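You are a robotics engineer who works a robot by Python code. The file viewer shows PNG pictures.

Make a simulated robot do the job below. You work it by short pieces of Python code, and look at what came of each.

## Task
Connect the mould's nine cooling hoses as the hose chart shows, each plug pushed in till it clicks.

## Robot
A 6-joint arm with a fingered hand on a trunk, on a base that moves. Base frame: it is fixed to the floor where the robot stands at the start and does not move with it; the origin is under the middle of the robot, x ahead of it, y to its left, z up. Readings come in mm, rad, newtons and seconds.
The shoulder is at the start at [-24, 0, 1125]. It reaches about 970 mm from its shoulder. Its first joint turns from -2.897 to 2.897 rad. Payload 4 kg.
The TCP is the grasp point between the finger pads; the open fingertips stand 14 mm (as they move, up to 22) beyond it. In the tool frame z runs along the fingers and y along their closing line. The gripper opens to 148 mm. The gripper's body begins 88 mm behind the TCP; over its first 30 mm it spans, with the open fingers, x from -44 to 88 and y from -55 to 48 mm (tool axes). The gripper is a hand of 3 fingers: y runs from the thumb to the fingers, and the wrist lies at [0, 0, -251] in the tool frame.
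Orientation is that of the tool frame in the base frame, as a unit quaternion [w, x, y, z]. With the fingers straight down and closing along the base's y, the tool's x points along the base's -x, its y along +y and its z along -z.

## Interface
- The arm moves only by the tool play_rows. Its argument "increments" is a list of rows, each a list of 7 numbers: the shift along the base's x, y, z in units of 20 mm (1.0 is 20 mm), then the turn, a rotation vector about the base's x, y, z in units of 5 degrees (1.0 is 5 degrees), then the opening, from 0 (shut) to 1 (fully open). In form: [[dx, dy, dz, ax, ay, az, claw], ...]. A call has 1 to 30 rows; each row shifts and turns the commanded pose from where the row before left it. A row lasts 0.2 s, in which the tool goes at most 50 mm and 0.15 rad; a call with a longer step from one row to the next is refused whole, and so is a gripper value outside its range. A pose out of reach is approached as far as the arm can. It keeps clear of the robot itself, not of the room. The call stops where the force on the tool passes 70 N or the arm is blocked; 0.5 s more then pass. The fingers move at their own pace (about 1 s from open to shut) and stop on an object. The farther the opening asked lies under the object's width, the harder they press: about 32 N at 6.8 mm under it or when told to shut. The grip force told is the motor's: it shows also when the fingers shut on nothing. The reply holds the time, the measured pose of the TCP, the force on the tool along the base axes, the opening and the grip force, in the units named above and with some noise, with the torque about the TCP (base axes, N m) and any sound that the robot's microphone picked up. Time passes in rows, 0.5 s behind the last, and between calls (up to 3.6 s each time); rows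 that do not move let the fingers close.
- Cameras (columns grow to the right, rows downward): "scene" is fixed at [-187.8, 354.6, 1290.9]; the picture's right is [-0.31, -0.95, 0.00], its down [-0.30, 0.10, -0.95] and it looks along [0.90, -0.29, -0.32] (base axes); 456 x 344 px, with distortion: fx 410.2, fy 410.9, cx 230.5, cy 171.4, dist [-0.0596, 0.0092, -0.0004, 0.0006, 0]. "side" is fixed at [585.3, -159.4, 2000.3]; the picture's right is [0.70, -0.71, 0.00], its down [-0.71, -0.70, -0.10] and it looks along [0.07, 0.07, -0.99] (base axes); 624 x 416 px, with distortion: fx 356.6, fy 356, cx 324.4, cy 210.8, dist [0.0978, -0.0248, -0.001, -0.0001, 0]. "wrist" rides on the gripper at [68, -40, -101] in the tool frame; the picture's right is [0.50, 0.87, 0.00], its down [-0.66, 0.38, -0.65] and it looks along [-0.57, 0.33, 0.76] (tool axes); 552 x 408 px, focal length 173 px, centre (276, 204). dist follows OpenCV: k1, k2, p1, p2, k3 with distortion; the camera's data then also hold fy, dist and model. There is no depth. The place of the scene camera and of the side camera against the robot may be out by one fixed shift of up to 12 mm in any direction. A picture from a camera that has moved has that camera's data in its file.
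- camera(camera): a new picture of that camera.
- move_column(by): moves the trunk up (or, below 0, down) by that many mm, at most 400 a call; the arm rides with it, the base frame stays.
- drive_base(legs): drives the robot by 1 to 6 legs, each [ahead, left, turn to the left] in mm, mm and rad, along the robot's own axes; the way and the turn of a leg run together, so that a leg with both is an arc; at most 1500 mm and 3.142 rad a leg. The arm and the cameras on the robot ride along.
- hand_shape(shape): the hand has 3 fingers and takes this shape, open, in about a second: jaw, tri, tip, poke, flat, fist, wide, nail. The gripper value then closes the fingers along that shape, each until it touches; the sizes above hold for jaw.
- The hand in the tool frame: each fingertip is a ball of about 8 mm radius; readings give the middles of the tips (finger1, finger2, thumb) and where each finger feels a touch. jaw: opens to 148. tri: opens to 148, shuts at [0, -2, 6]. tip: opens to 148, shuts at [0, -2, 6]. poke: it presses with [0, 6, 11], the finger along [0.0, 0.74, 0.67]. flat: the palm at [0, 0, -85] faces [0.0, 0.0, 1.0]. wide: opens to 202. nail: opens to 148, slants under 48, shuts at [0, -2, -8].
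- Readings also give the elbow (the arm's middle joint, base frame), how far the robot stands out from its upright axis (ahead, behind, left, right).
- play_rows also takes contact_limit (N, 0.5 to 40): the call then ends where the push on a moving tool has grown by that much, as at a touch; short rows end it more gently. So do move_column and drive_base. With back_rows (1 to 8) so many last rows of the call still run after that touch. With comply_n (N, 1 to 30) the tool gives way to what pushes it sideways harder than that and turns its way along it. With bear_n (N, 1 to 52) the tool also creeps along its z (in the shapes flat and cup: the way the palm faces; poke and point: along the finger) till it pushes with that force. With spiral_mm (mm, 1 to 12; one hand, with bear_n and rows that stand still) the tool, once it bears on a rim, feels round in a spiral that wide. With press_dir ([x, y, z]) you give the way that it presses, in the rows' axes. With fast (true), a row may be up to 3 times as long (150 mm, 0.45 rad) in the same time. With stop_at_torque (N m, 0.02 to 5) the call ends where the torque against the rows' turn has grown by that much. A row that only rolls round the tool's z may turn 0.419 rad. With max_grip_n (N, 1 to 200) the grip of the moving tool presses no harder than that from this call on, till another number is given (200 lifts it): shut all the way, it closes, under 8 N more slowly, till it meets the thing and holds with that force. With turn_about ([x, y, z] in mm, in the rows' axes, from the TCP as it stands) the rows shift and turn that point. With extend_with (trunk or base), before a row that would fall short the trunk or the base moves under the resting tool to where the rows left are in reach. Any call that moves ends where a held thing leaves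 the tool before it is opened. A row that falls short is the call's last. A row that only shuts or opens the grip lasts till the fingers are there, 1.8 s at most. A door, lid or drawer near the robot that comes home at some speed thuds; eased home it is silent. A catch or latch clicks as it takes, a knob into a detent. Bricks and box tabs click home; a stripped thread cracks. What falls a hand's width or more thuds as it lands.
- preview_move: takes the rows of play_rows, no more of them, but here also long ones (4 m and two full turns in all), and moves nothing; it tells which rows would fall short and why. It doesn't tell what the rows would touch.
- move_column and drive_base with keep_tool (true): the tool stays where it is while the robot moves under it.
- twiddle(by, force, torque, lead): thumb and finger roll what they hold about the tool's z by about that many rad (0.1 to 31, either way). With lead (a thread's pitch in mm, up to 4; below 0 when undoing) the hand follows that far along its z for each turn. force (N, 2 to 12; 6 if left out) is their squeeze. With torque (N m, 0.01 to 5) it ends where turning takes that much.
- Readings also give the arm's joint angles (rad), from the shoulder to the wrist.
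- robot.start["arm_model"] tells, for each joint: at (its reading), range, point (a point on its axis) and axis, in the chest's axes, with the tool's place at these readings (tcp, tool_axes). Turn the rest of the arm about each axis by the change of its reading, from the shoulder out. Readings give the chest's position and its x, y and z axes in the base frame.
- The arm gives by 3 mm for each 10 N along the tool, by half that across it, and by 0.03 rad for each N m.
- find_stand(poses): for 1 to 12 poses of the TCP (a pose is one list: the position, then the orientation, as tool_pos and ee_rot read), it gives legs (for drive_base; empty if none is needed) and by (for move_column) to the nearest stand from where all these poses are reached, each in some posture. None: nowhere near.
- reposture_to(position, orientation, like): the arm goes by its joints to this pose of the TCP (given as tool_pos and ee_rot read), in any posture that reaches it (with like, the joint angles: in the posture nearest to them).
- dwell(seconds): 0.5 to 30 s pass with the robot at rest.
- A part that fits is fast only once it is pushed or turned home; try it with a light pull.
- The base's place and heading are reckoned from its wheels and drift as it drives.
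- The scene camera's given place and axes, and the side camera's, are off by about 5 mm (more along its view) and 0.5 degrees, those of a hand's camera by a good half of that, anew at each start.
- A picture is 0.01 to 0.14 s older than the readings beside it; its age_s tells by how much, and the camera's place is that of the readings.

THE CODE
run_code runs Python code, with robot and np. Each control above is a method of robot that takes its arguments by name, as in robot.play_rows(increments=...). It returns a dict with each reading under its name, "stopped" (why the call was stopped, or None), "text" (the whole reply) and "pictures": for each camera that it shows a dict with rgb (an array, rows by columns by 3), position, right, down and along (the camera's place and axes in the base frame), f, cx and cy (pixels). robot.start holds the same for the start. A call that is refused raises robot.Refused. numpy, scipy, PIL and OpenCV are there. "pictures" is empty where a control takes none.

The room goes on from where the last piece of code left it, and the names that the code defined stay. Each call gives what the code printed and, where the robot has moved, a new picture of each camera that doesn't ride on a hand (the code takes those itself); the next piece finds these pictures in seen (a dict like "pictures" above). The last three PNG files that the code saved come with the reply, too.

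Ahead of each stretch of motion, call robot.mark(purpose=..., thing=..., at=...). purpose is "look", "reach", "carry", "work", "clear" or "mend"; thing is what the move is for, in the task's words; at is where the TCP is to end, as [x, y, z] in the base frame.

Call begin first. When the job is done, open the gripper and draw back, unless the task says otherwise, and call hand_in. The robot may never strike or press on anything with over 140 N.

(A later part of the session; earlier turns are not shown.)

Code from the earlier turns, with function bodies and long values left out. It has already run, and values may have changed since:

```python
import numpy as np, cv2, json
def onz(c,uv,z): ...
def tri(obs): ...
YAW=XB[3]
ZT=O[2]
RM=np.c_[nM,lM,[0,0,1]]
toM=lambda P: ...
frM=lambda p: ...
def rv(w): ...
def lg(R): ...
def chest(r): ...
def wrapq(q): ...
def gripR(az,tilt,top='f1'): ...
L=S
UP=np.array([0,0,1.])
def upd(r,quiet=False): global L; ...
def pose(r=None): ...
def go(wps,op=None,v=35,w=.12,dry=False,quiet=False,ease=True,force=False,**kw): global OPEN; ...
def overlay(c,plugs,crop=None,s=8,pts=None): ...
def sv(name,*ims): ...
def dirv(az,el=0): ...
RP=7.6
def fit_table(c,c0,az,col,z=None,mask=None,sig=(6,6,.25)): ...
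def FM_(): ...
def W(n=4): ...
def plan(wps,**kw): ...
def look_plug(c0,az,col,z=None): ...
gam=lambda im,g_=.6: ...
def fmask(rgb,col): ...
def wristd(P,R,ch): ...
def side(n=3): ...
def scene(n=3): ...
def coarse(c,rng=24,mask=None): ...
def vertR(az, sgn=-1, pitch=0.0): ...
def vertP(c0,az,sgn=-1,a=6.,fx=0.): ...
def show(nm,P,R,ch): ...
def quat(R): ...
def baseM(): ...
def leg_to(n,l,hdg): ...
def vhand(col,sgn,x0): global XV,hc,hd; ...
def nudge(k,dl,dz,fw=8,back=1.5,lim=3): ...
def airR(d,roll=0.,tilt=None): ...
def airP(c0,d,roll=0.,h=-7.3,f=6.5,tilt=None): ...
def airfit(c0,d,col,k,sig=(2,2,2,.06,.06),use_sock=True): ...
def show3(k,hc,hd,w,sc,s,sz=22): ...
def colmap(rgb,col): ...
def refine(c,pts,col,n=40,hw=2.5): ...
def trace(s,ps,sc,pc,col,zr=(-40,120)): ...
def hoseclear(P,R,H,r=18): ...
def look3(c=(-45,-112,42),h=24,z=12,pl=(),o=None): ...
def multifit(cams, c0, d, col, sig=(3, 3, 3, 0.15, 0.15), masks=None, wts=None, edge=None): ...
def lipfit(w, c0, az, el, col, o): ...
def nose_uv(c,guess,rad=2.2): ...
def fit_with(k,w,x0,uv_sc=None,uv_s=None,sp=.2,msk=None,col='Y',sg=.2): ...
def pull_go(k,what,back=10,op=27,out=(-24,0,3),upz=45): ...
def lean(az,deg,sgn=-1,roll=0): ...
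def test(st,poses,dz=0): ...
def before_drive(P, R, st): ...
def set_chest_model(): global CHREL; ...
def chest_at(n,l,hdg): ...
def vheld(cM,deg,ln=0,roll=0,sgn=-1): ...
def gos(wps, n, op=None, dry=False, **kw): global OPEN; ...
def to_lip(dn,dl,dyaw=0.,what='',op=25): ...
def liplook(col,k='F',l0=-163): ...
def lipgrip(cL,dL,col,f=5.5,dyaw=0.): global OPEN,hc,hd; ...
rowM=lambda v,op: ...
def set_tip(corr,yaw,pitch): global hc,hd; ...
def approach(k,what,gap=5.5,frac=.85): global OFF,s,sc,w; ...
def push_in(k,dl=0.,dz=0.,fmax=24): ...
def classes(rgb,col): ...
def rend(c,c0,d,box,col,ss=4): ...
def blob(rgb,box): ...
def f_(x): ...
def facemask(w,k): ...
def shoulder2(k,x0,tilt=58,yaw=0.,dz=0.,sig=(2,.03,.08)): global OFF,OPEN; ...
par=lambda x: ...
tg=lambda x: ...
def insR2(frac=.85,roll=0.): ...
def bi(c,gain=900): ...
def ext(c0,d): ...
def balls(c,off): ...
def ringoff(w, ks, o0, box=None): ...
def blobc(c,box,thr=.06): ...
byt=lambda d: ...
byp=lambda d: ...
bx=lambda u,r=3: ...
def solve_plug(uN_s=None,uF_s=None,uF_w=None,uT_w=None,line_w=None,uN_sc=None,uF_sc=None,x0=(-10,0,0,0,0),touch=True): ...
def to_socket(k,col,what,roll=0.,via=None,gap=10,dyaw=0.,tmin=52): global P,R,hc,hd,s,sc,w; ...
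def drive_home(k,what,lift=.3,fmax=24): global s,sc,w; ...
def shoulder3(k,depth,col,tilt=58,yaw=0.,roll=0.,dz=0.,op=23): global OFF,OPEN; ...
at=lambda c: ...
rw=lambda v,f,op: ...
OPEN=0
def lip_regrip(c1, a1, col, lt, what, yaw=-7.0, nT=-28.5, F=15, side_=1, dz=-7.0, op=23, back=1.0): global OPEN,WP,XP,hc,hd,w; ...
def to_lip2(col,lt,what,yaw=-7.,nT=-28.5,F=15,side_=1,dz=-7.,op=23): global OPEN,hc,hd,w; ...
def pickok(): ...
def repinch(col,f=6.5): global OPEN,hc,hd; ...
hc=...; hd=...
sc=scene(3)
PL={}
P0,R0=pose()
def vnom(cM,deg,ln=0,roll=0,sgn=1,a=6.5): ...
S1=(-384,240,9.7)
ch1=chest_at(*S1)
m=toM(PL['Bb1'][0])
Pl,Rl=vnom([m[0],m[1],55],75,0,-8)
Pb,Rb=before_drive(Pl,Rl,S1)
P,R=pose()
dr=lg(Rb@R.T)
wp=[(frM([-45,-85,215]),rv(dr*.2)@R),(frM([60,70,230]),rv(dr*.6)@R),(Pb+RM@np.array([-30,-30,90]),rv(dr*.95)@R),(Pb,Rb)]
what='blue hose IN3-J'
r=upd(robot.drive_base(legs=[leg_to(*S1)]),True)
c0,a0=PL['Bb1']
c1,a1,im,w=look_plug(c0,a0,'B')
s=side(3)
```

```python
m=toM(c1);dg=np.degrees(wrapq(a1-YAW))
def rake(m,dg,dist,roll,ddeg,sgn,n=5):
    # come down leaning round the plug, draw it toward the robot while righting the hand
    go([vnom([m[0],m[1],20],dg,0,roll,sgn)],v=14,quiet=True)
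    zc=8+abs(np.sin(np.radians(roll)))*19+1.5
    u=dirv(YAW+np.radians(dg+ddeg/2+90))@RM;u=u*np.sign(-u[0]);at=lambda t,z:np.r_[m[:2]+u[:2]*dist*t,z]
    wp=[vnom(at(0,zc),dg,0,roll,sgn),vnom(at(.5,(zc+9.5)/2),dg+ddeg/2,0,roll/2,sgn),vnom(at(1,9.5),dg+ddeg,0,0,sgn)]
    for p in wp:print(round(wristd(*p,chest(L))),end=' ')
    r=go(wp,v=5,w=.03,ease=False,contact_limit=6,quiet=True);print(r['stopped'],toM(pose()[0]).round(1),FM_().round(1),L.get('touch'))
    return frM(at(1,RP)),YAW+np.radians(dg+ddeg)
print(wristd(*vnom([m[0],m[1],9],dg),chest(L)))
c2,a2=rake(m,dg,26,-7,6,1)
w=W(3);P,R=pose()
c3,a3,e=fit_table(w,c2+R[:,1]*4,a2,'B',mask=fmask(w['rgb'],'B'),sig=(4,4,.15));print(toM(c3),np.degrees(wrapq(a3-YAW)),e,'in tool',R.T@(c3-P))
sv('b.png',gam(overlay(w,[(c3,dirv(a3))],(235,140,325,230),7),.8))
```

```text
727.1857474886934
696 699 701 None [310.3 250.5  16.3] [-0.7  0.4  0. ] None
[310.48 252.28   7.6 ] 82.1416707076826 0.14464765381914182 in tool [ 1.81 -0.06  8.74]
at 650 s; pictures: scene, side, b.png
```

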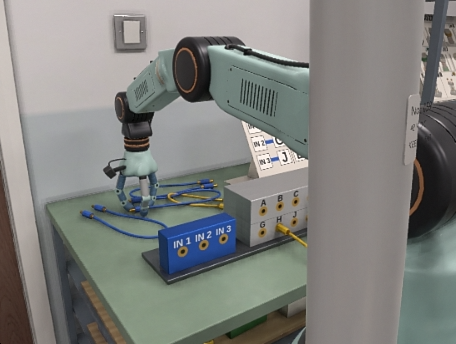

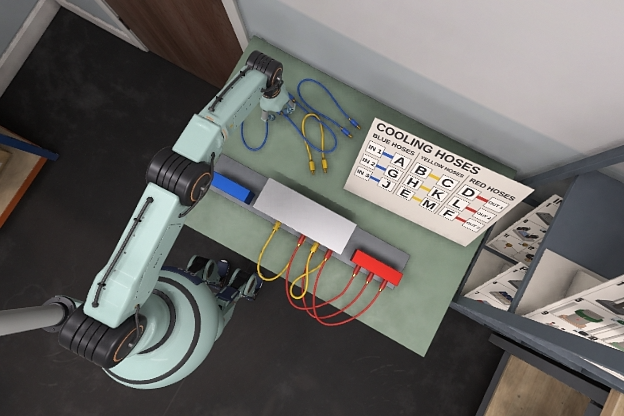

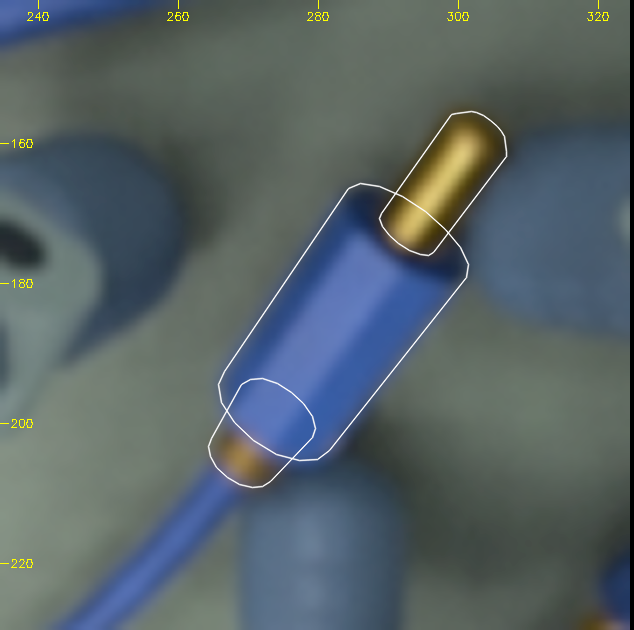

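```python
def vclose(c0,az,col,sgn,a=3.,F=20):
    global OPEN
    Pg,Rg=vertP(c0,az,sgn,a)
    r=go([(Pg+1*UP,Rg),(Pg-6*UP,Rg)],v=4,ease=False,contact_limit=4,quiet=True)
    print('down',((pose()[0]-Pg)@RM).round(1),FM_().round(1),L.get('touch'))
    OPEN=0;r=upd(robot.play_rows(increments=[[0,0,0,0,0,0,0]]*4,max_grip_n=F),True)
    print('grip',r['gripper_force'],r['grip_width'],FM_().round(1),L['fingertips'],L.get('touch'))
    return vhand(col,sgn,[0,-6,6,0,0])
im,w=vclose(c3,a3,'B',1,a=2.)
sv('b.png',im)
c=toM(pose()[0]+pose()[1]@hc);print(c)
wpl=[vheld([c[0]-4,c[1]-1,55],80,4,0,1),vheld([288,215,200],55,20,0,1),vheld([272,180,350],25,30,0,1),vheld([255,170,490],5,30,0,1)]
gos(wpl,18,dry=True)
```

```text
STOPPED stopped in row 3: the force on the tool changed by as much as was asked; the commanded pose now lies on the row's line, as far along as the tool got
down [2.  1.2 1.2] [0.6 0.6 0.5] [None, [-21.2, 13.2, 15.6], None]
grip 13.8 19.6 [ 0.2 -0.2  0.7] [[6.1, 7.0, 1.0], [-10.1, 8.9, 3.1], [-0.6, -17.9, 6.0]] [[4.7, 1.5, 4.1], [-6.7, 4.8, 4.9], [1.0, -13.4, 6.5]]
in hand [ 5.8  -7.7   4.53] [-15.71   3.13] e 0.082
[306.63 259.91  10.53]
rows 18 ikerr 0.0001 margin 0.64 maxstep 0.18 minJ6 0.93 qend [0.35 0.32 1.1  0.17 1.15 1.55]
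clear {'table': (5.0, 'sph1', 'row0')}
at 653 s; pictures: scene, side, b.png
```

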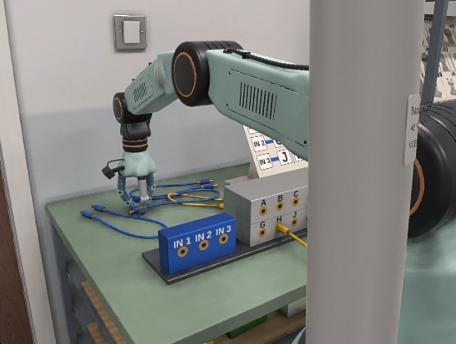

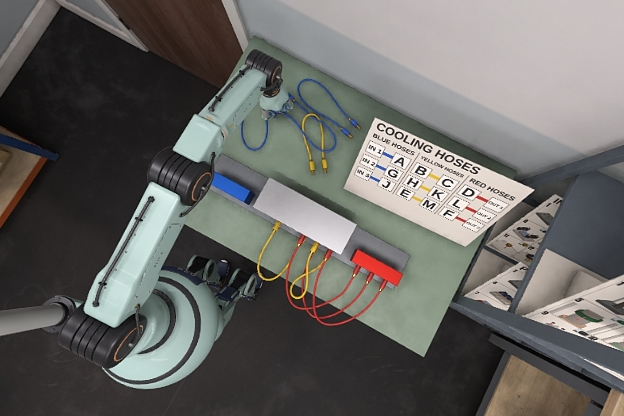

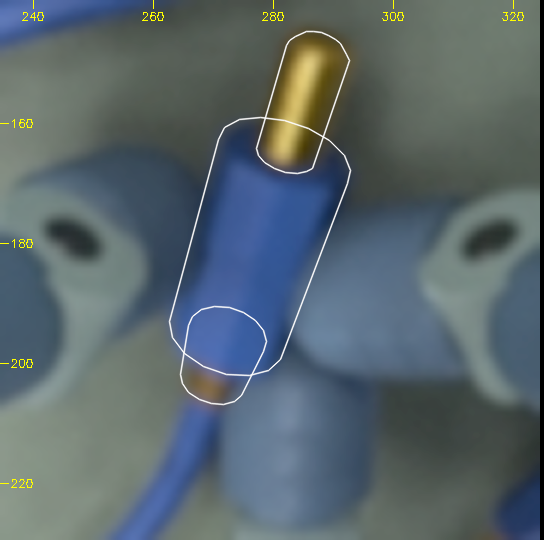

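```python
robot.mark(purpose='carry',thing=what+' to the front of the mould',at=list(map(float,frM([-62,185,25]))))
d_=np.degrees(wrapq(np.arctan2(*(pose()[1]@hd)[[1,0]])-YAW));print(d_)
r=go([vheld([c[0]-4,c[1]-4,50],d_-6,6,0,1)],v=14,quiet=True)
print(r['gripper_force'],r['grip_width'],L['fingertips'],L.get('touch'))
im,w=vhand('B',1,XV);sv('b.png',im)
```

```text
98.06671007519363
13.9 18.6 [[6.1, 7.0, 1.0], [-9.7, 9.7, 3.8], [-0.6, -17.9, 6.0]] [[5.6, 1.6, 5.0], [-6.9, 5.9, 5.4], [0.5, -12.9, 6.4]]
in hand [ 4.84 -6.44  6.46] [-16.7    1.32] e 0.088
at 654 s; pictures: scene, side, b.png
```

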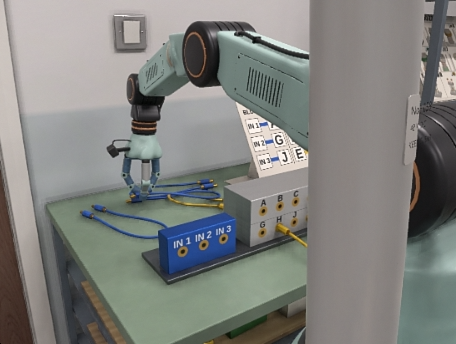

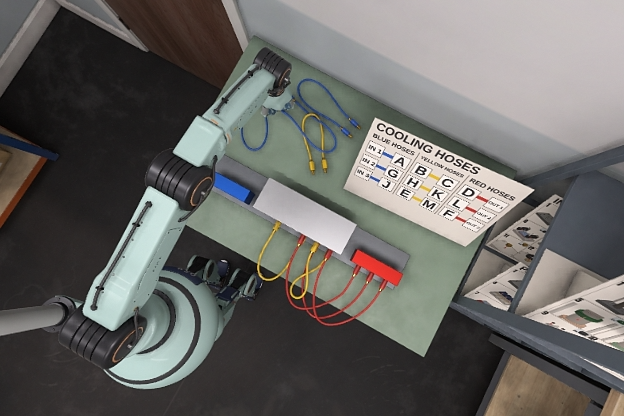

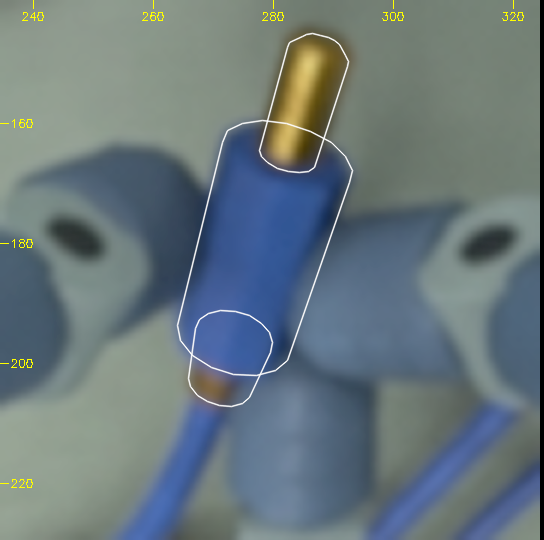

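```python
r=upd(robot.dwell(seconds=.5),True)
print(r['time'],r['gripper_force'],r['grip_width'],L['fingertips'],L.get('touch'))
im,w=vhand('B',1,XV);sv('b.png',im)
```

```text
654.7 14.4 18.6 [[6.1, 7.0, 1.0], [-9.7, 9.7, 3.8], [-0.6, -17.9, 6.0]] [[4.5, 1.9, 4.7], [-6.8, 6.5, 5.1], [0.3, -13.3, 6.3]]
in hand [ 3.86 -5.77  8.23] [-16.61  -0.56] e 0.091
at 655 s; pictures: scene, side, b.png
```

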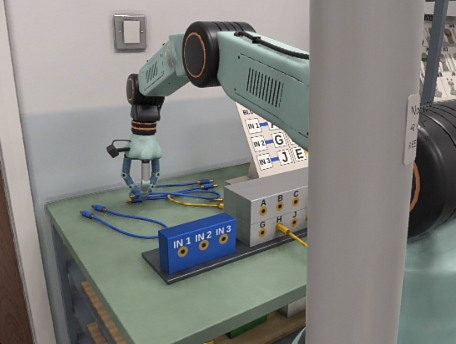

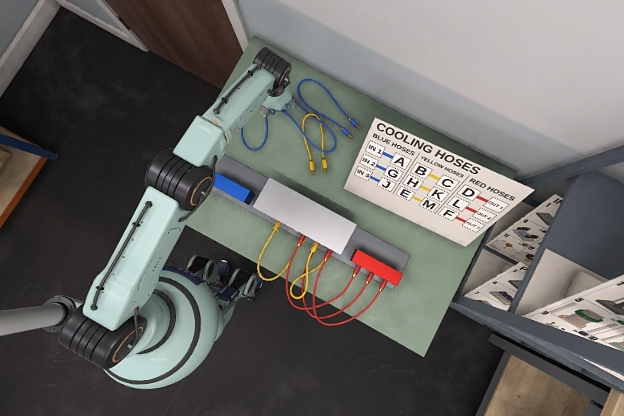

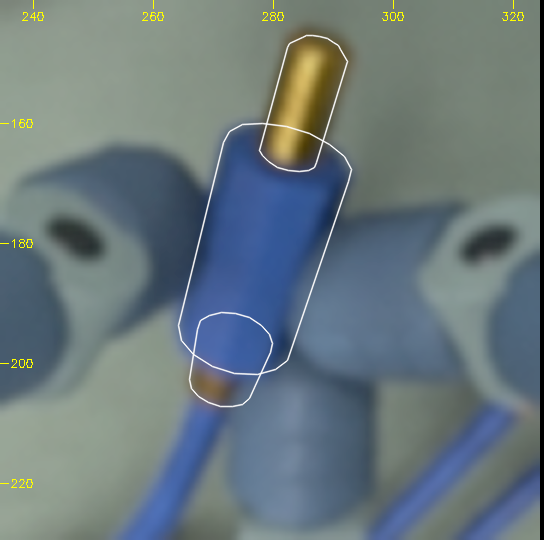

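```python
hc=np.array([5.5,-7.3,5.2]);XV=np.r_[hc,XV[3],0.03];hd=np.array([np.cos(XV[3]),np.sin(XV[3]),-.03]);hd/=np.linalg.norm(hd)
wpl=[vheld([288,215,200],60,20,0,1),vheld([275,180,350],28,30,0,1),vheld([255,170,490],5,30,0,1)]
r=gos(wpl,18)
print(r['gripper_force'],r['grip_width'],L['fingertips'],L.get('touch'),FM_())
sc=scene(2);s=side(2);w=W(1)
sv('b.png',gam(overlay(sc,[],(60,0,300,260),3),.8),gam(overlay(s,[],(225,60,375,185),6),.8))
```

```text
rows 18 ikerr 0.0001 margin 0.70 maxstep 0.17 minJ6 0.97 qend [0.35 0.32 1.1  0.17 1.15 1.57]
clear {}
Traceback (most recent call last):
  File "code287", line 3, in <module>
    r=gos(wpl,18)
  File "code154", line 9, in gos
    return upd(robot.play_rows(increments=torows(Pn,Rn,OPEN),**kw),True)
               ~~~~~~~~~~~~~~~^^^^^^^^^^^^^^^^^^^^^^^^^^^^^^^^^^^^
Refused: row 7 steps farther than a row can; nothing moved
at 655 s; pictures: scene, side
```

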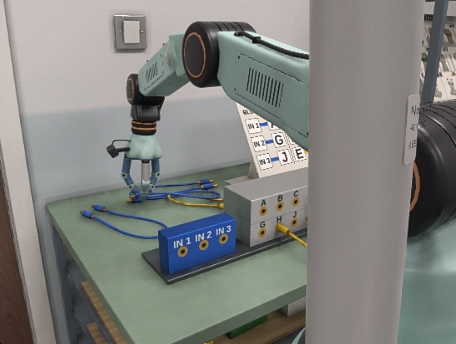

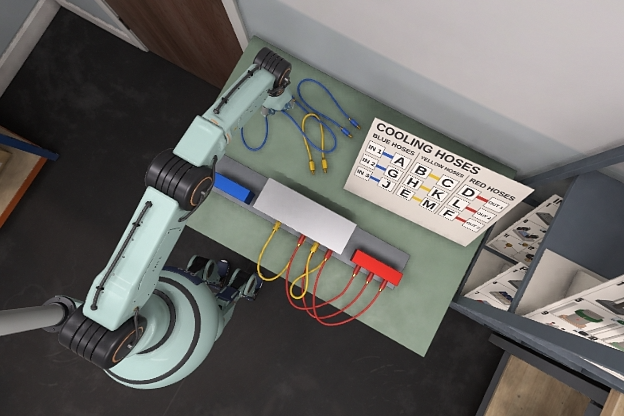

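```python
r=gos(wpl,24)
print(r['gripper_force'],r['grip_width'],L['fingertips'],L.get('touch'),FM_())
sc=scene(2);s=side(2);w=W(1)
sv('b.png',gam(overlay(sc,[],(60,0,300,260),3),.8),gam(overlay(s,[],(225,60,375,185),6),.8))
```

```text
rows 24 ikerr 0.0001 margin 0.70 maxstep 0.13 minJ6 0.98 qend [0.35 0.32 1.1  0.17 1.15 1.57]
clear {}
14.1 18.4 [[6.1, 7.0, 1.0], [-9.9, 9.7, 3.8], [-0.6, -17.9, 6.0]] [[4.3, 1.8, 4.8], [-5.7, 5.9, 4.5], [0.4, -13.6, 6.4]] [-0.13  0.25 -1.1 ]
at 660 s; pictures: scene, side, b.png
```

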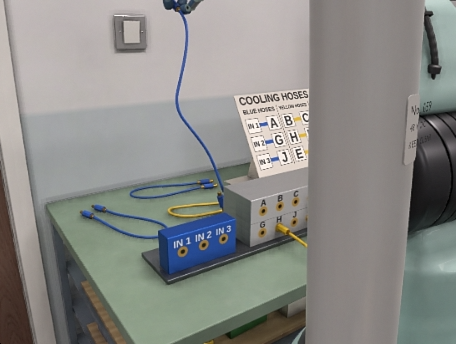

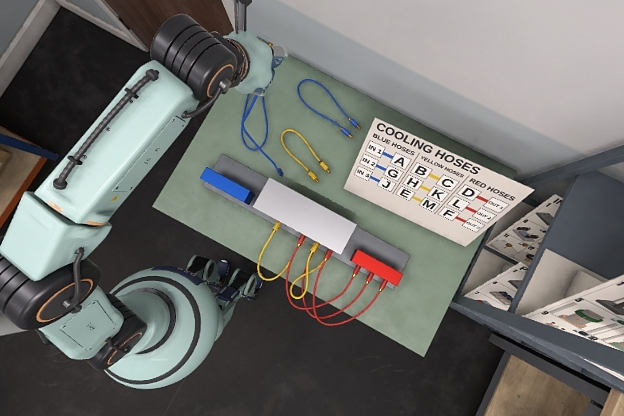

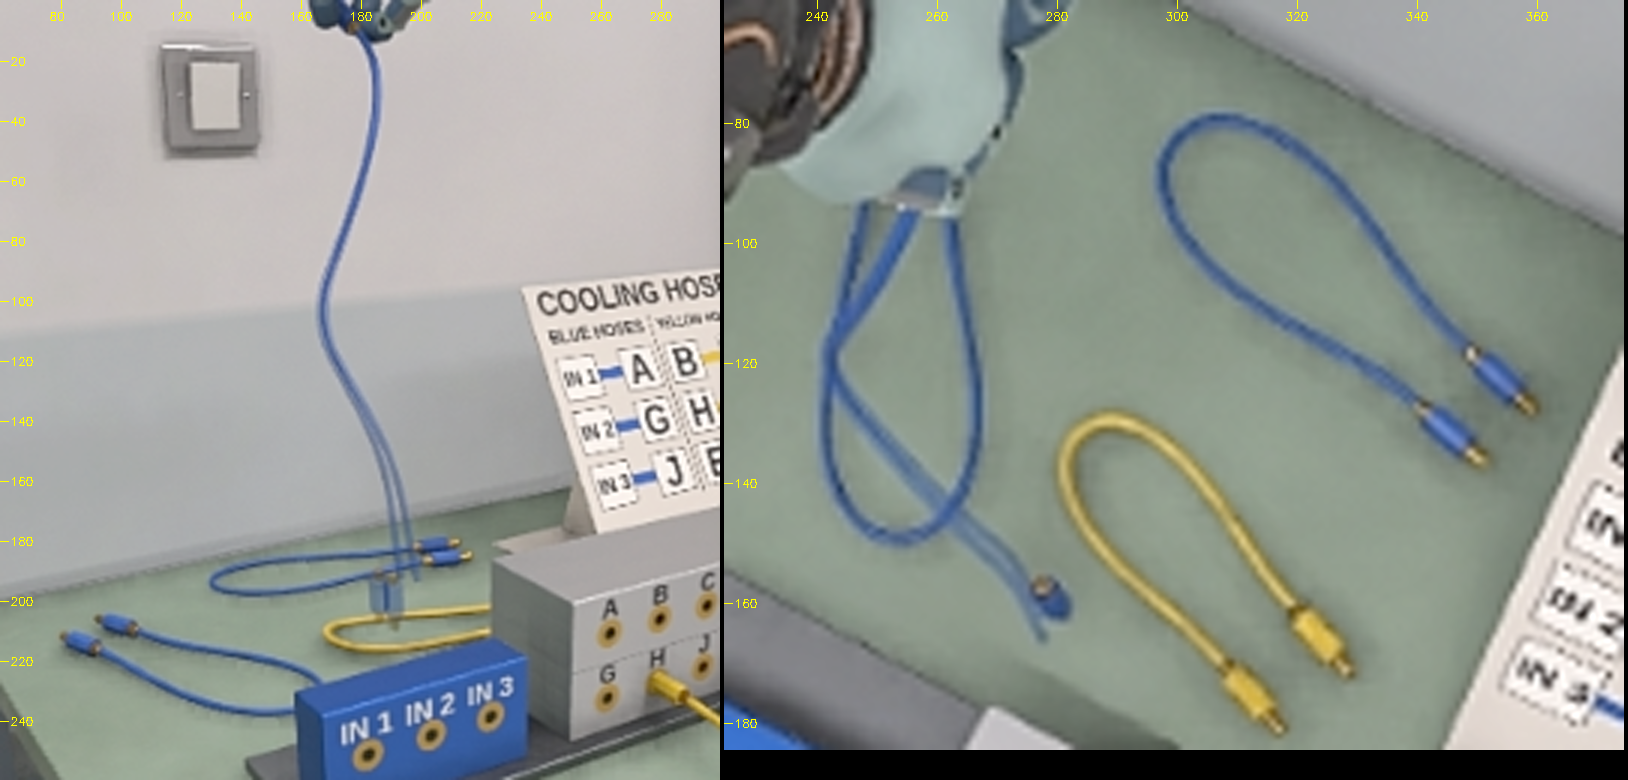

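```python
sc=scene(1);s=side(1)
sv('b.png',gam(overlay(sc,[],(160,160,260,240),8),.8),gam(overlay(s,[],(250,135,310,195),10),.8))
S2=(-445,-190,9.5);ch2=chest_at(*S2)
for nm,p in (('l7',vheld([-14,185,480],0,30,0,1)),('l8',vheld([-40,215,250],0,25,0,1)),('l9',vheld([-62,185,19],0,0,0,1))):show(nm,*p,ch2)
for nm,c_,az,t in (('pick',[-62,185,7.6],0,50),('pickpre',[-95,185,35],0,50),('lip',[-25,175,14],7,52),('lip2',[-25,155,14],-7,52),('IN3',[-30,211,47],0,60),('J',[-35,23,33],0,52),('J',[-15,23,33],0,62),('C',[-35,23,83],0,63),('IN1',[-30,301,47],0,60)):
    R=gripR(YAW+np.radians(az),np.radians(t));show(nm,frM(c_)-R@np.array([3,1,10.]),R,ch2)
R=vheld([-14,185,480],0,30,0,1)[1];print(toM(pose()[0]+pose()[1]@hc))
```

```text
l7 d 621 [([-0.76, 0.22, 1.29, -0.48, 1.27, 2.84], np.float64(0.16)), ([-0.76, 0.22, 1.29, 2.66, -1.27, -0.3], np.float64(0.2))]
l8 d 530 [([-0.78, 0.37, 1.71, -0.56, 0.82, -3.13], np.float64(-0.13)), ([-0.78, 0.37, 1.71, 2.58, -0.82, 0.01], np.float64(0.28))]
l9 d 536 [([-0.6, 0.77, 1.69, -0.07, 0.63, 2.68], np.float64(0.32)), ([-0.6, 0.77, 1.69, 3.07, -0.63, -0.46], np.float64(-0.21))]
pick d 442 [([-0.92, 0.87, 2.04, -1.9, 0.85, -2.35], np.float64(0.53)), ([-0.92, 0.87, 2.04, 1.25, -0.85, 0.79], np.float64(0.53))]
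pickpre d 421 [([-1.0, 0.79, 2.11, -1.81, 0.86, -2.37], np.float64(0.45)), ([-1.0, 0.79, 2.11, 1.33, -0.86, 0.77], np.float64(0.45))]
lip d 429 [([-0.81, 0.86, 2.09, -2.17, 0.85, -2.29], np.float64(0.48)), ([-0.81, 0.86, 2.09, 0.97, -0.85, 0.85], np.float64(0.48))]
lip2 d 454 [([-0.85, 0.88, 2.0, -1.83, 0.88, -2.38], np.float64(0.57)), ([-0.85, 0.88, 2.0, 1.31, -0.88, 0.76], np.float64(0.57))]
IN3 d 467 [([-0.94, 0.89, 1.95, -1.89, 1.0, -2.4], np.float64(0.6)), ([-0.94, 0.89, 1.95, 1.25, -1.0, 0.74], np.float64(0.61))]
J d 323 [([-0.61, 0.75, 2.43, -2.39, 1.0, -2.05], np.float64(0.13)), ([-0.61, 0.75, 2.43, 0.75, -1.0, 1.09], np.float64(0.13))]
J d 336 [([-0.62, 0.87, 2.39, -2.4, 1.24, -1.99], np.float64(0.17)), ([-0.62, 0.87, 2.39, 0.74, -1.24, 1.15], np.float64(0.17))]
C d 303 [([-0.68, 0.72, 2.49, -2.33, 1.22, -2.02], np.float64(0.07)), ([-0.68, 0.72, 2.49, 0.81, -1.22, 1.12], np.float64(0.07))]
IN1 d 546 [([-1.01, 0.99, 1.64, -1.69, 0.98, -2.64], np.float64(0.36)), ([-1.01, 0.99, 1.64, 1.46, -0.98, 0.5], np.float64(0.92))]
[254.06 170.54 489.14]
at 664 s; pictures: b.png
```

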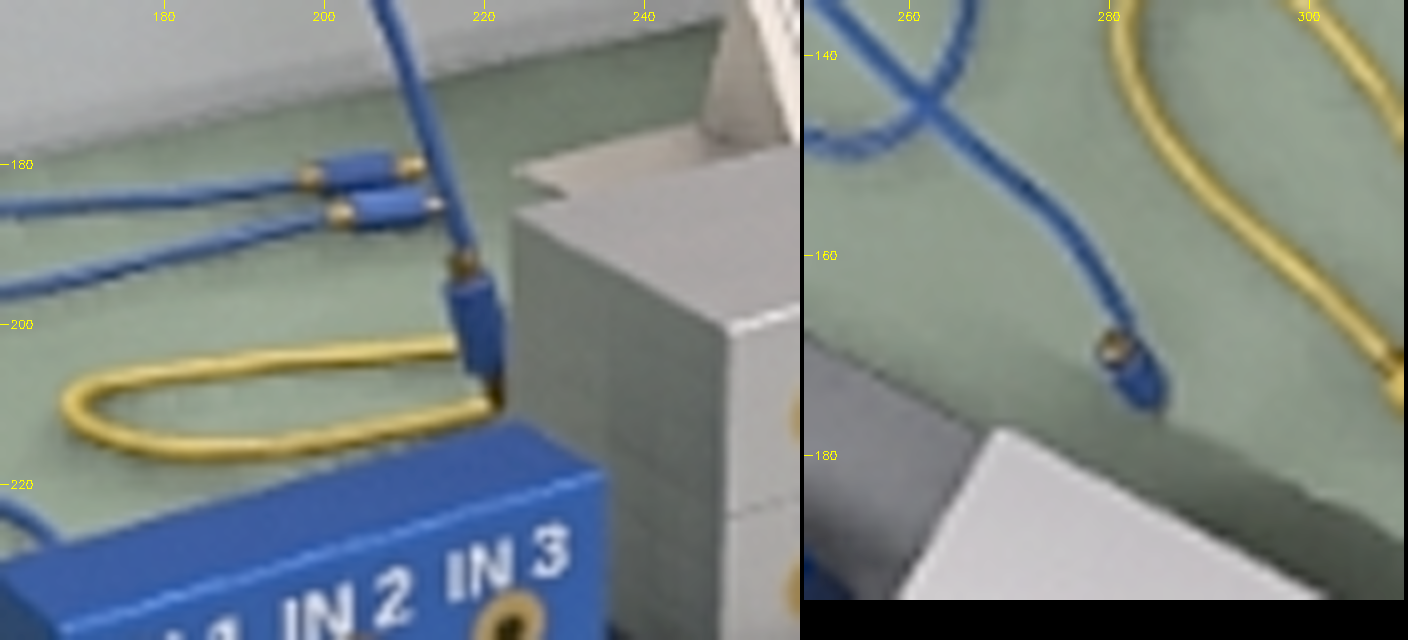

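```python
T_,res=tri([(sc,(222,211)),(s,(285.3,176))]);print(toM(T_),res,toM(T_)-toM(pose()[0]+pose()[1]@hc))
S2=(-565,200,9.5);ch2=chest_at(*S2)
for nm,p in (('l6',vheld([10,185,590],0,30,0,1)),('l7',vheld([-14,185,480],0,30,0,1)),('l8',vheld([-40,215,250],0,25,0,1)),('l9',vheld([-62,185,19],0,0,0,1))):show(nm,*p,ch2)
for nm,c_,az,t in (('pick',[-62,185,7.6],0,50),('pickpre',[-95,185,35],0,50),('pickpre2',[-120,115,35],0,50),('lip',[-25,175,14],7,52),('lip2',[-25,155,14],-7,52),('IN3',[-30,211,47],0,60),('J',[-35,23,33],0,52),('J',[-15,23,33],0,62),('C',[-35,23,83],0,63),('IN1',[-30,301,47],0,60)):
    R=gripR(YAW+np.radians(az),np.radians(t));show(nm,frM(c_)-R@np.array([3,1,10.]),R,ch2)
```

```text
[134.79 122.43  33.41] [array([0.9, 0.2]), array([-0.3, -0.7])] [-119.27  -48.1  -455.73]
l6 d 675 [([0.22, 0.21, 0.95, 0.04, 1.39, 1.81], np.float64(0.62)), ([0.22, 0.21, 0.95, -3.1, -1.39, -1.33], np.float64(-0.24))]
l7 d 580 [([0.22, 0.05, 1.5, 0.05, 1.01, 1.79], np.float64(1.0)), ([0.22, 0.04, 1.5, -3.09, -1.01, -1.35], np.float64(-0.23))]
l8 d 454 [([0.14, 0.17, 2.0, -0.0, 0.47, 1.89], np.float64(0.57)), ([0.14, 0.17, 2.0, 3.14, -0.47, -1.26], np.float64(-0.28))]
l9 d 507 [([0.2, 0.71, 1.8, 0.03, 0.56, 1.8], np.float64(0.76)), ([0.2, 0.71, 1.8, -3.12, -0.56, -1.34], np.float64(-0.25))]
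pick d 339 [([0.2, 0.8, 2.38, 3.09, 0.98, -2.08], np.float64(-0.23)), ([0.2, 0.79, 2.38, -0.05, -0.98, 1.06], np.float64(0.18))]
pickpre d 298 [([0.21, 0.7, 2.51, 3.09, 1.01, -2.08], np.float64(-0.23)), ([0.21, 0.7, 2.51, -0.05, -1.01, 1.06], np.float64(0.06))]
pickpre2 d 287 [([0.47, 0.71, 2.54, 2.85, 1.05, -2.12], np.float64(0.02)), ([0.47, 0.71, 2.54, -0.3, -1.05, 1.02], np.float64(0.03))]
lip d 372 [([0.3, 0.81, 2.27, 2.87, 0.92, -2.07], np.float64(-0.01)), ([0.3, 0.81, 2.27, -0.27, -0.92, 1.07], np.float64(0.29))]
lip2 d 369 [([0.21, 0.8, 2.28, -3.08, 0.92, -2.07], np.float64(-0.22)), ([0.21, 0.8, 2.28, 0.06, -0.92, 1.07], np.float64(0.28))]
IN3 d 344 [([0.12, 0.79, 2.37, -3.11, 1.13, -2.08], np.float64(-0.24)), ([0.12, 0.79, 2.37, 0.03, -1.13, 1.06], np.float64(0.2))]
J d 393 [([0.64, 0.77, 2.21, 2.6, 0.84, -1.98], np.float64(0.27)), ([0.64, 0.77, 2.21, -0.55, -0.84, 1.16], np.float64(0.36))]
J d 403 [([0.64, 0.88, 2.17, 2.64, 1.08, -2.04], np.float64(0.22)), ([0.64, 0.88, 2.17, -0.5, -1.08, 1.1], np.float64(0.39))]
C d 369 [([0.67, 0.74, 2.28, 2.6, 1.07, -2.02], np.float64(0.26)), ([0.67, 0.74, 2.28, -0.54, -1.07, 1.12], np.float64(0.28))]
IN1 d 358 [([-0.14, 0.79, 2.32, -2.84, 1.09, -2.09], np.float64(0.03)), ([-0.14, 0.79, 2.32, 0.31, -1.09, 1.05], np.float64(0.25))]
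at 664 s; pictures: none, as the robot has not moved
```

```python
S2=(-600,200,9.5)
Pf,Rf=vheld([-8,188,594],0,30,0,1);Pb,Rb=before_drive(Pf,Rf,S2);print(toM(Pb));show('pre',Pb,Rb,chest(L))
P,R=pose()
r=gos([(P*.6+Pb*.4+25*UP,rv(lg(Rb@R.T)*.5)@R),(Pb,Rb)],10)
assert r is not None and not r['stopped']
r=upd(robot.drive_base(legs=[leg_to(*S2)]),True);print(r['stopped'],baseM(),toM(pose()[0]+pose()[1]@hc),r['gripper_force'],r['grip_width'],L['fingertips'])
sc=scene(1);s=side(1)
sv('b.png',gam(overlay(sc,[],(160,60,360,300),3),.8),gam(overlay(s,[],(160,135,320,295),5),.8))
```

```text
[199.37 220.87 594.82]
pre d 685 [([0.22, 0.26, 0.87, 0.04, 1.42, 1.82], np.float64(0.58)), ([0.22, 0.26, 0.87, -3.1, -1.42, -1.33], np.float64(-0.24))]
rows 10 ikerr 0.0002 margin 0.58 maxstep 0.06 minJ6 1.15 qend [0.22 0.26 0.87 0.04 1.42 1.82]
clear {}
None [-599.    199.25    9.66] [ -7.57 186.17 593.97] 14.1 17.8 [[5.4, 7.1, 2.1], [-8.9, 9.0, 3.7], [-0.6, -17.9, 6.0]]
at 672 s; pictures: scene, side, b.png
```

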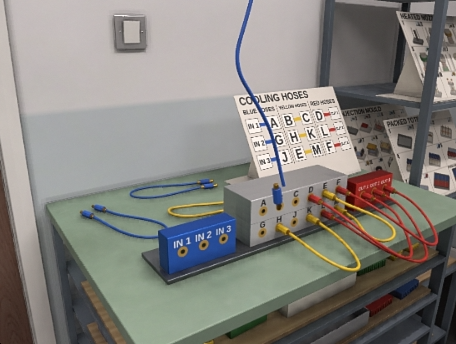

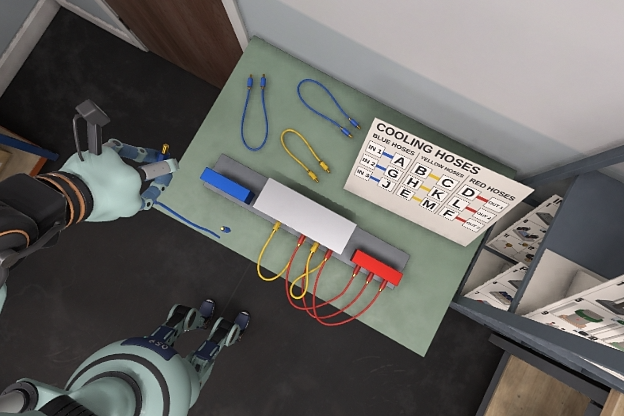

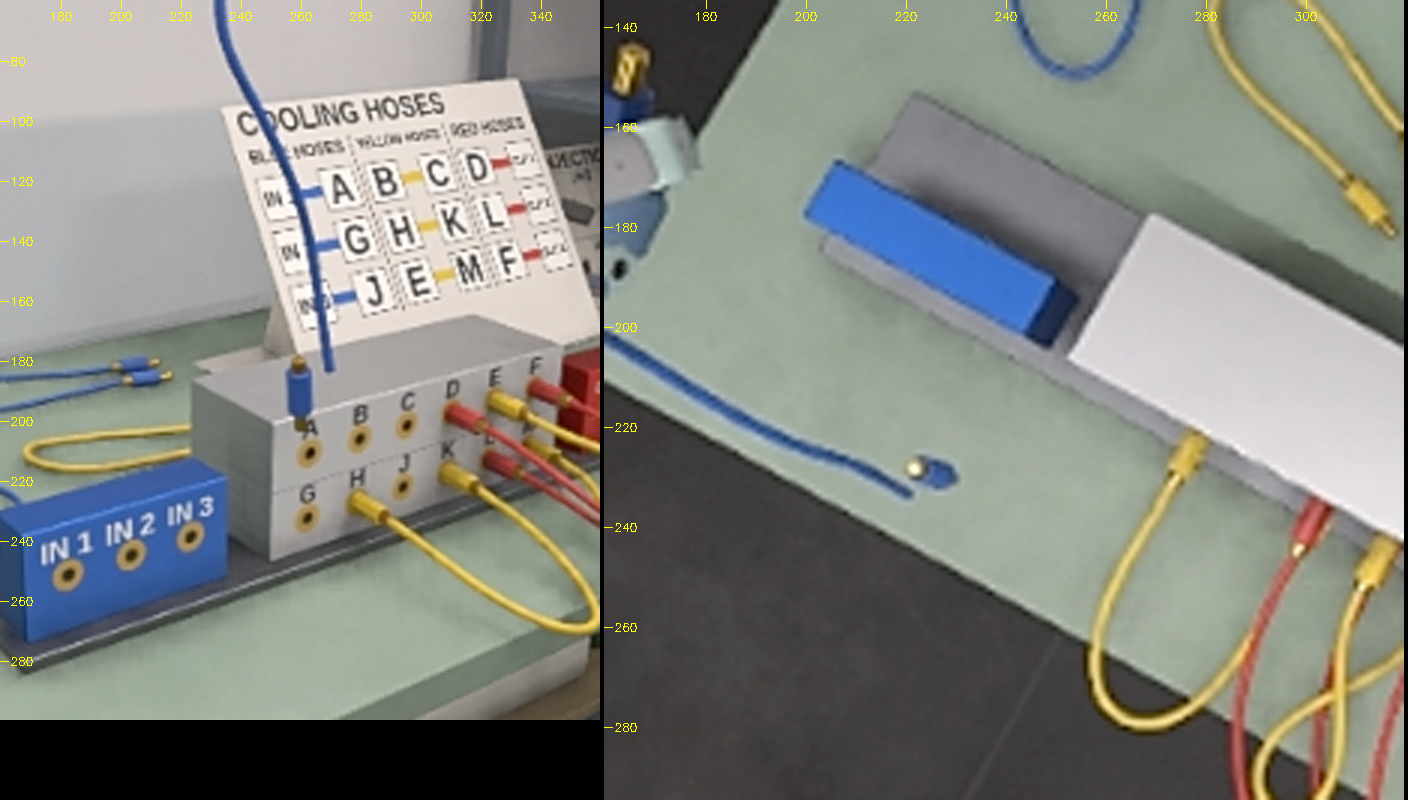

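```python
import linecache
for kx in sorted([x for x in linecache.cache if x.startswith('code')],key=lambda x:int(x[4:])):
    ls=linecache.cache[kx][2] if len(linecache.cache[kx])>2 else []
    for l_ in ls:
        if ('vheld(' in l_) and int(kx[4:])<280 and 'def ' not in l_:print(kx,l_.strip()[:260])
ims=[]
for i in range(3):
    sc=scene(1);s=side(1);ims+= [np.vstack([gam(overlay(sc,[],(235,165,315,225),6),.8),gam(overlay(s,[],(190,200,270,260),6),.8)])]
sv('b.png',*ims)
```

```text
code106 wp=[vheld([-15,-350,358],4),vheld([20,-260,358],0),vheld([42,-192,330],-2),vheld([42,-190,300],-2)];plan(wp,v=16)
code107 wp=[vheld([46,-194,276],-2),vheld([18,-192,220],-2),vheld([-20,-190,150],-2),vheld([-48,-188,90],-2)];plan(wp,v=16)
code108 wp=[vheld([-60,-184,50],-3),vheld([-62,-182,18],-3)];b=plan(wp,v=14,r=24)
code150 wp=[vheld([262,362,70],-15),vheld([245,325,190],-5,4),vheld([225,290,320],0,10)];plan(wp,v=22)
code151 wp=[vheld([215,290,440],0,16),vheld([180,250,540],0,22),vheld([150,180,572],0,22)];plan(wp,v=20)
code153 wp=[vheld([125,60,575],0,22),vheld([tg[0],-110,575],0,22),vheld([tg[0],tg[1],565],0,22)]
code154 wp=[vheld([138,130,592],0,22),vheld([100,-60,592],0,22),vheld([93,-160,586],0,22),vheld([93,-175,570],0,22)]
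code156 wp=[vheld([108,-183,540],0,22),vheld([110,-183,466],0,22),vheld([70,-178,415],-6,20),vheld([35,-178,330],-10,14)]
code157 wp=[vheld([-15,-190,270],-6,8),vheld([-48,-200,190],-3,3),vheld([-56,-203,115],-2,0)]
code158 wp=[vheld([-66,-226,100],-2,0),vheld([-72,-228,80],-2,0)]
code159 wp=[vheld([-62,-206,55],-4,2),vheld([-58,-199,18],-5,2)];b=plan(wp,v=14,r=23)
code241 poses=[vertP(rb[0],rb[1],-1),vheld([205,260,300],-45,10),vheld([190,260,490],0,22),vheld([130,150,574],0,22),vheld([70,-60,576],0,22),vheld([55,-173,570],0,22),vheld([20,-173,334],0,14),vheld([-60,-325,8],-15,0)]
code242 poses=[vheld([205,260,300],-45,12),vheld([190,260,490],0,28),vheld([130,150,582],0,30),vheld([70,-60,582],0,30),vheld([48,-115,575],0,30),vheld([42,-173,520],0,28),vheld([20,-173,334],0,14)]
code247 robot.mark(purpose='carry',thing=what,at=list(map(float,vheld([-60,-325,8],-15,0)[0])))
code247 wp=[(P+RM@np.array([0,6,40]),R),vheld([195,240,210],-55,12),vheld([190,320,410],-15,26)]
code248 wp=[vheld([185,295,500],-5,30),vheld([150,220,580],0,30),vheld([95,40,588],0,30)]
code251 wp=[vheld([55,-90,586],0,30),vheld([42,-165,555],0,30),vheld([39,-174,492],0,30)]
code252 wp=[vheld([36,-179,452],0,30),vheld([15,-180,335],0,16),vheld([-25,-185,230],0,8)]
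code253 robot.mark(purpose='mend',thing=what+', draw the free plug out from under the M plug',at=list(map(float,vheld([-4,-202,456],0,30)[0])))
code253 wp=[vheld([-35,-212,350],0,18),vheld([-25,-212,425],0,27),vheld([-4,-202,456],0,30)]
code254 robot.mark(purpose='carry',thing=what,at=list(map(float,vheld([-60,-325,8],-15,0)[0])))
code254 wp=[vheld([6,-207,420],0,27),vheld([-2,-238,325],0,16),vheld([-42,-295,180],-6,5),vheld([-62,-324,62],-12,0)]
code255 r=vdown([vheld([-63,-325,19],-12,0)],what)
at 676 s; pictures: b.png
```

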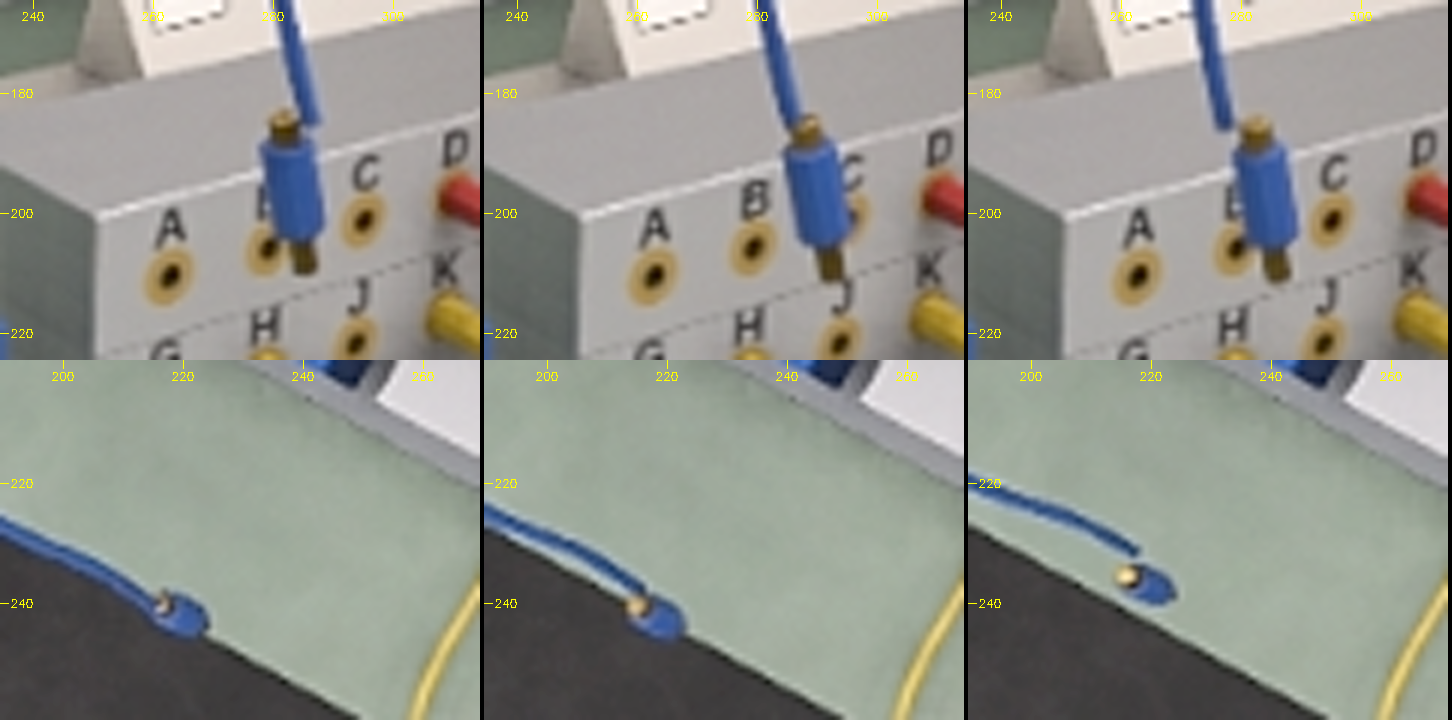

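```python
print(toM(onz(s,(227,234),ZT+140)))
wp=[vheld([4,193,500],0,30,0,1),vheld([6,195,456],0,30,0,1),vheld([12,199,420],0,27,0,1),vheld([2,222,325],0,16,0,1)]
r=go(wp,v=16,quiet=True);print(r['gripper_force'],r['grip_width'],L['fingertips'])
sc=scene(1);s=side(1)
sv('b.png',gam(overlay(sc,[],(160,60,360,300),3),.8),gam(overlay(s,[],(160,135,320,295),5),.8))
```

```text
[-101.26  160.84  140.  ]
13.7 18.7 [[6.1, 6.7, 1.1], [-8.9, 9.0, 3.7], [-0.6, -17.9, 6.0]]
at 685 s; pictures: scene, side, b.png
```

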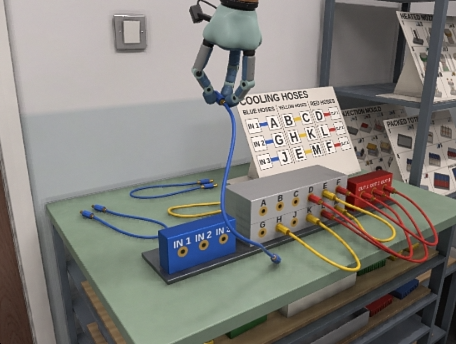

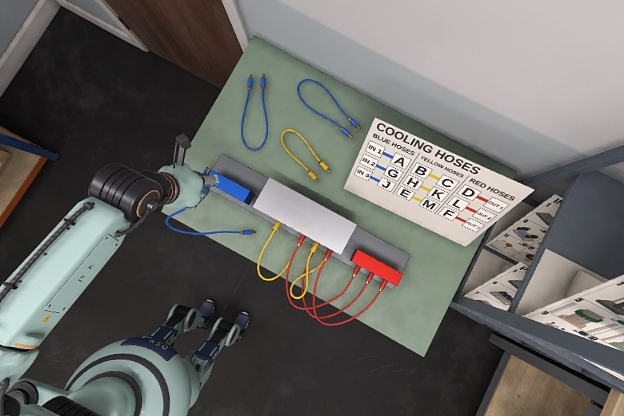

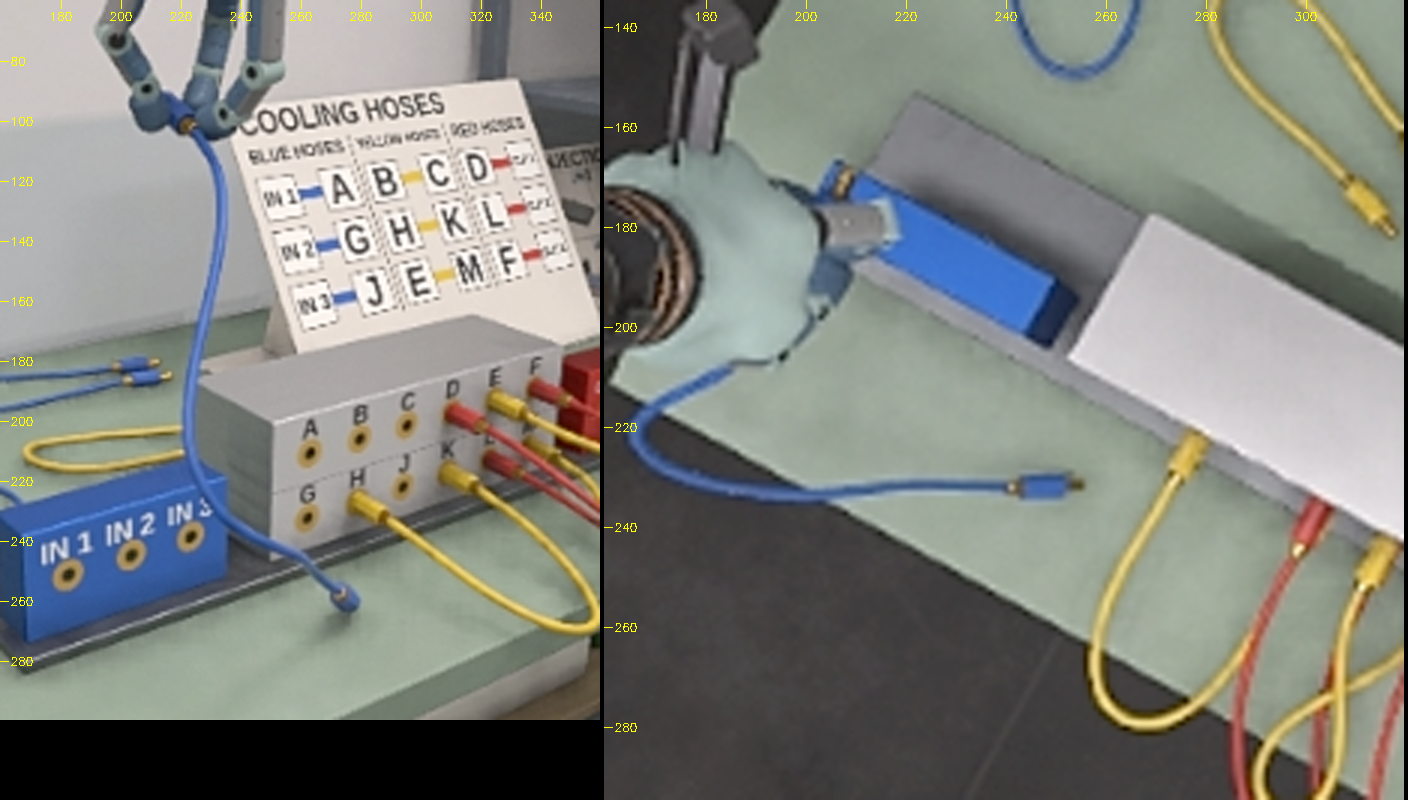

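```python
wp=[vheld([-42,218,180],0,5,0,1),vheld([-62,196,62],2,0,0,1)]
r=go(wp,v=18,quiet=True);print(r['gripper_force'],r['grip_width'],L['fingertips'])
sc=scene(1);s=side(1);w=W(2)
o,ks=coarse(w,24);print(o@RM,ks)
sv('b.png',gam(overlay(sc,[],(160,120,400,340),3),.8),gam(overlay(s,[],(160,155,320,315),4),.8),gam(w['rgb'],.7))
```

```text
13.9 18.7 [[6.0, 7.3, 2.3], [-8.9, 9.0, 3.7], [-0.6, -17.9, 6.0]]
[-7.5 21.   1. ] ['A', 'B', 'C', 'G', 'J', 'IN1', 'IN2', 'IN3']
at 689 s; pictures: scene, side, b.png
```

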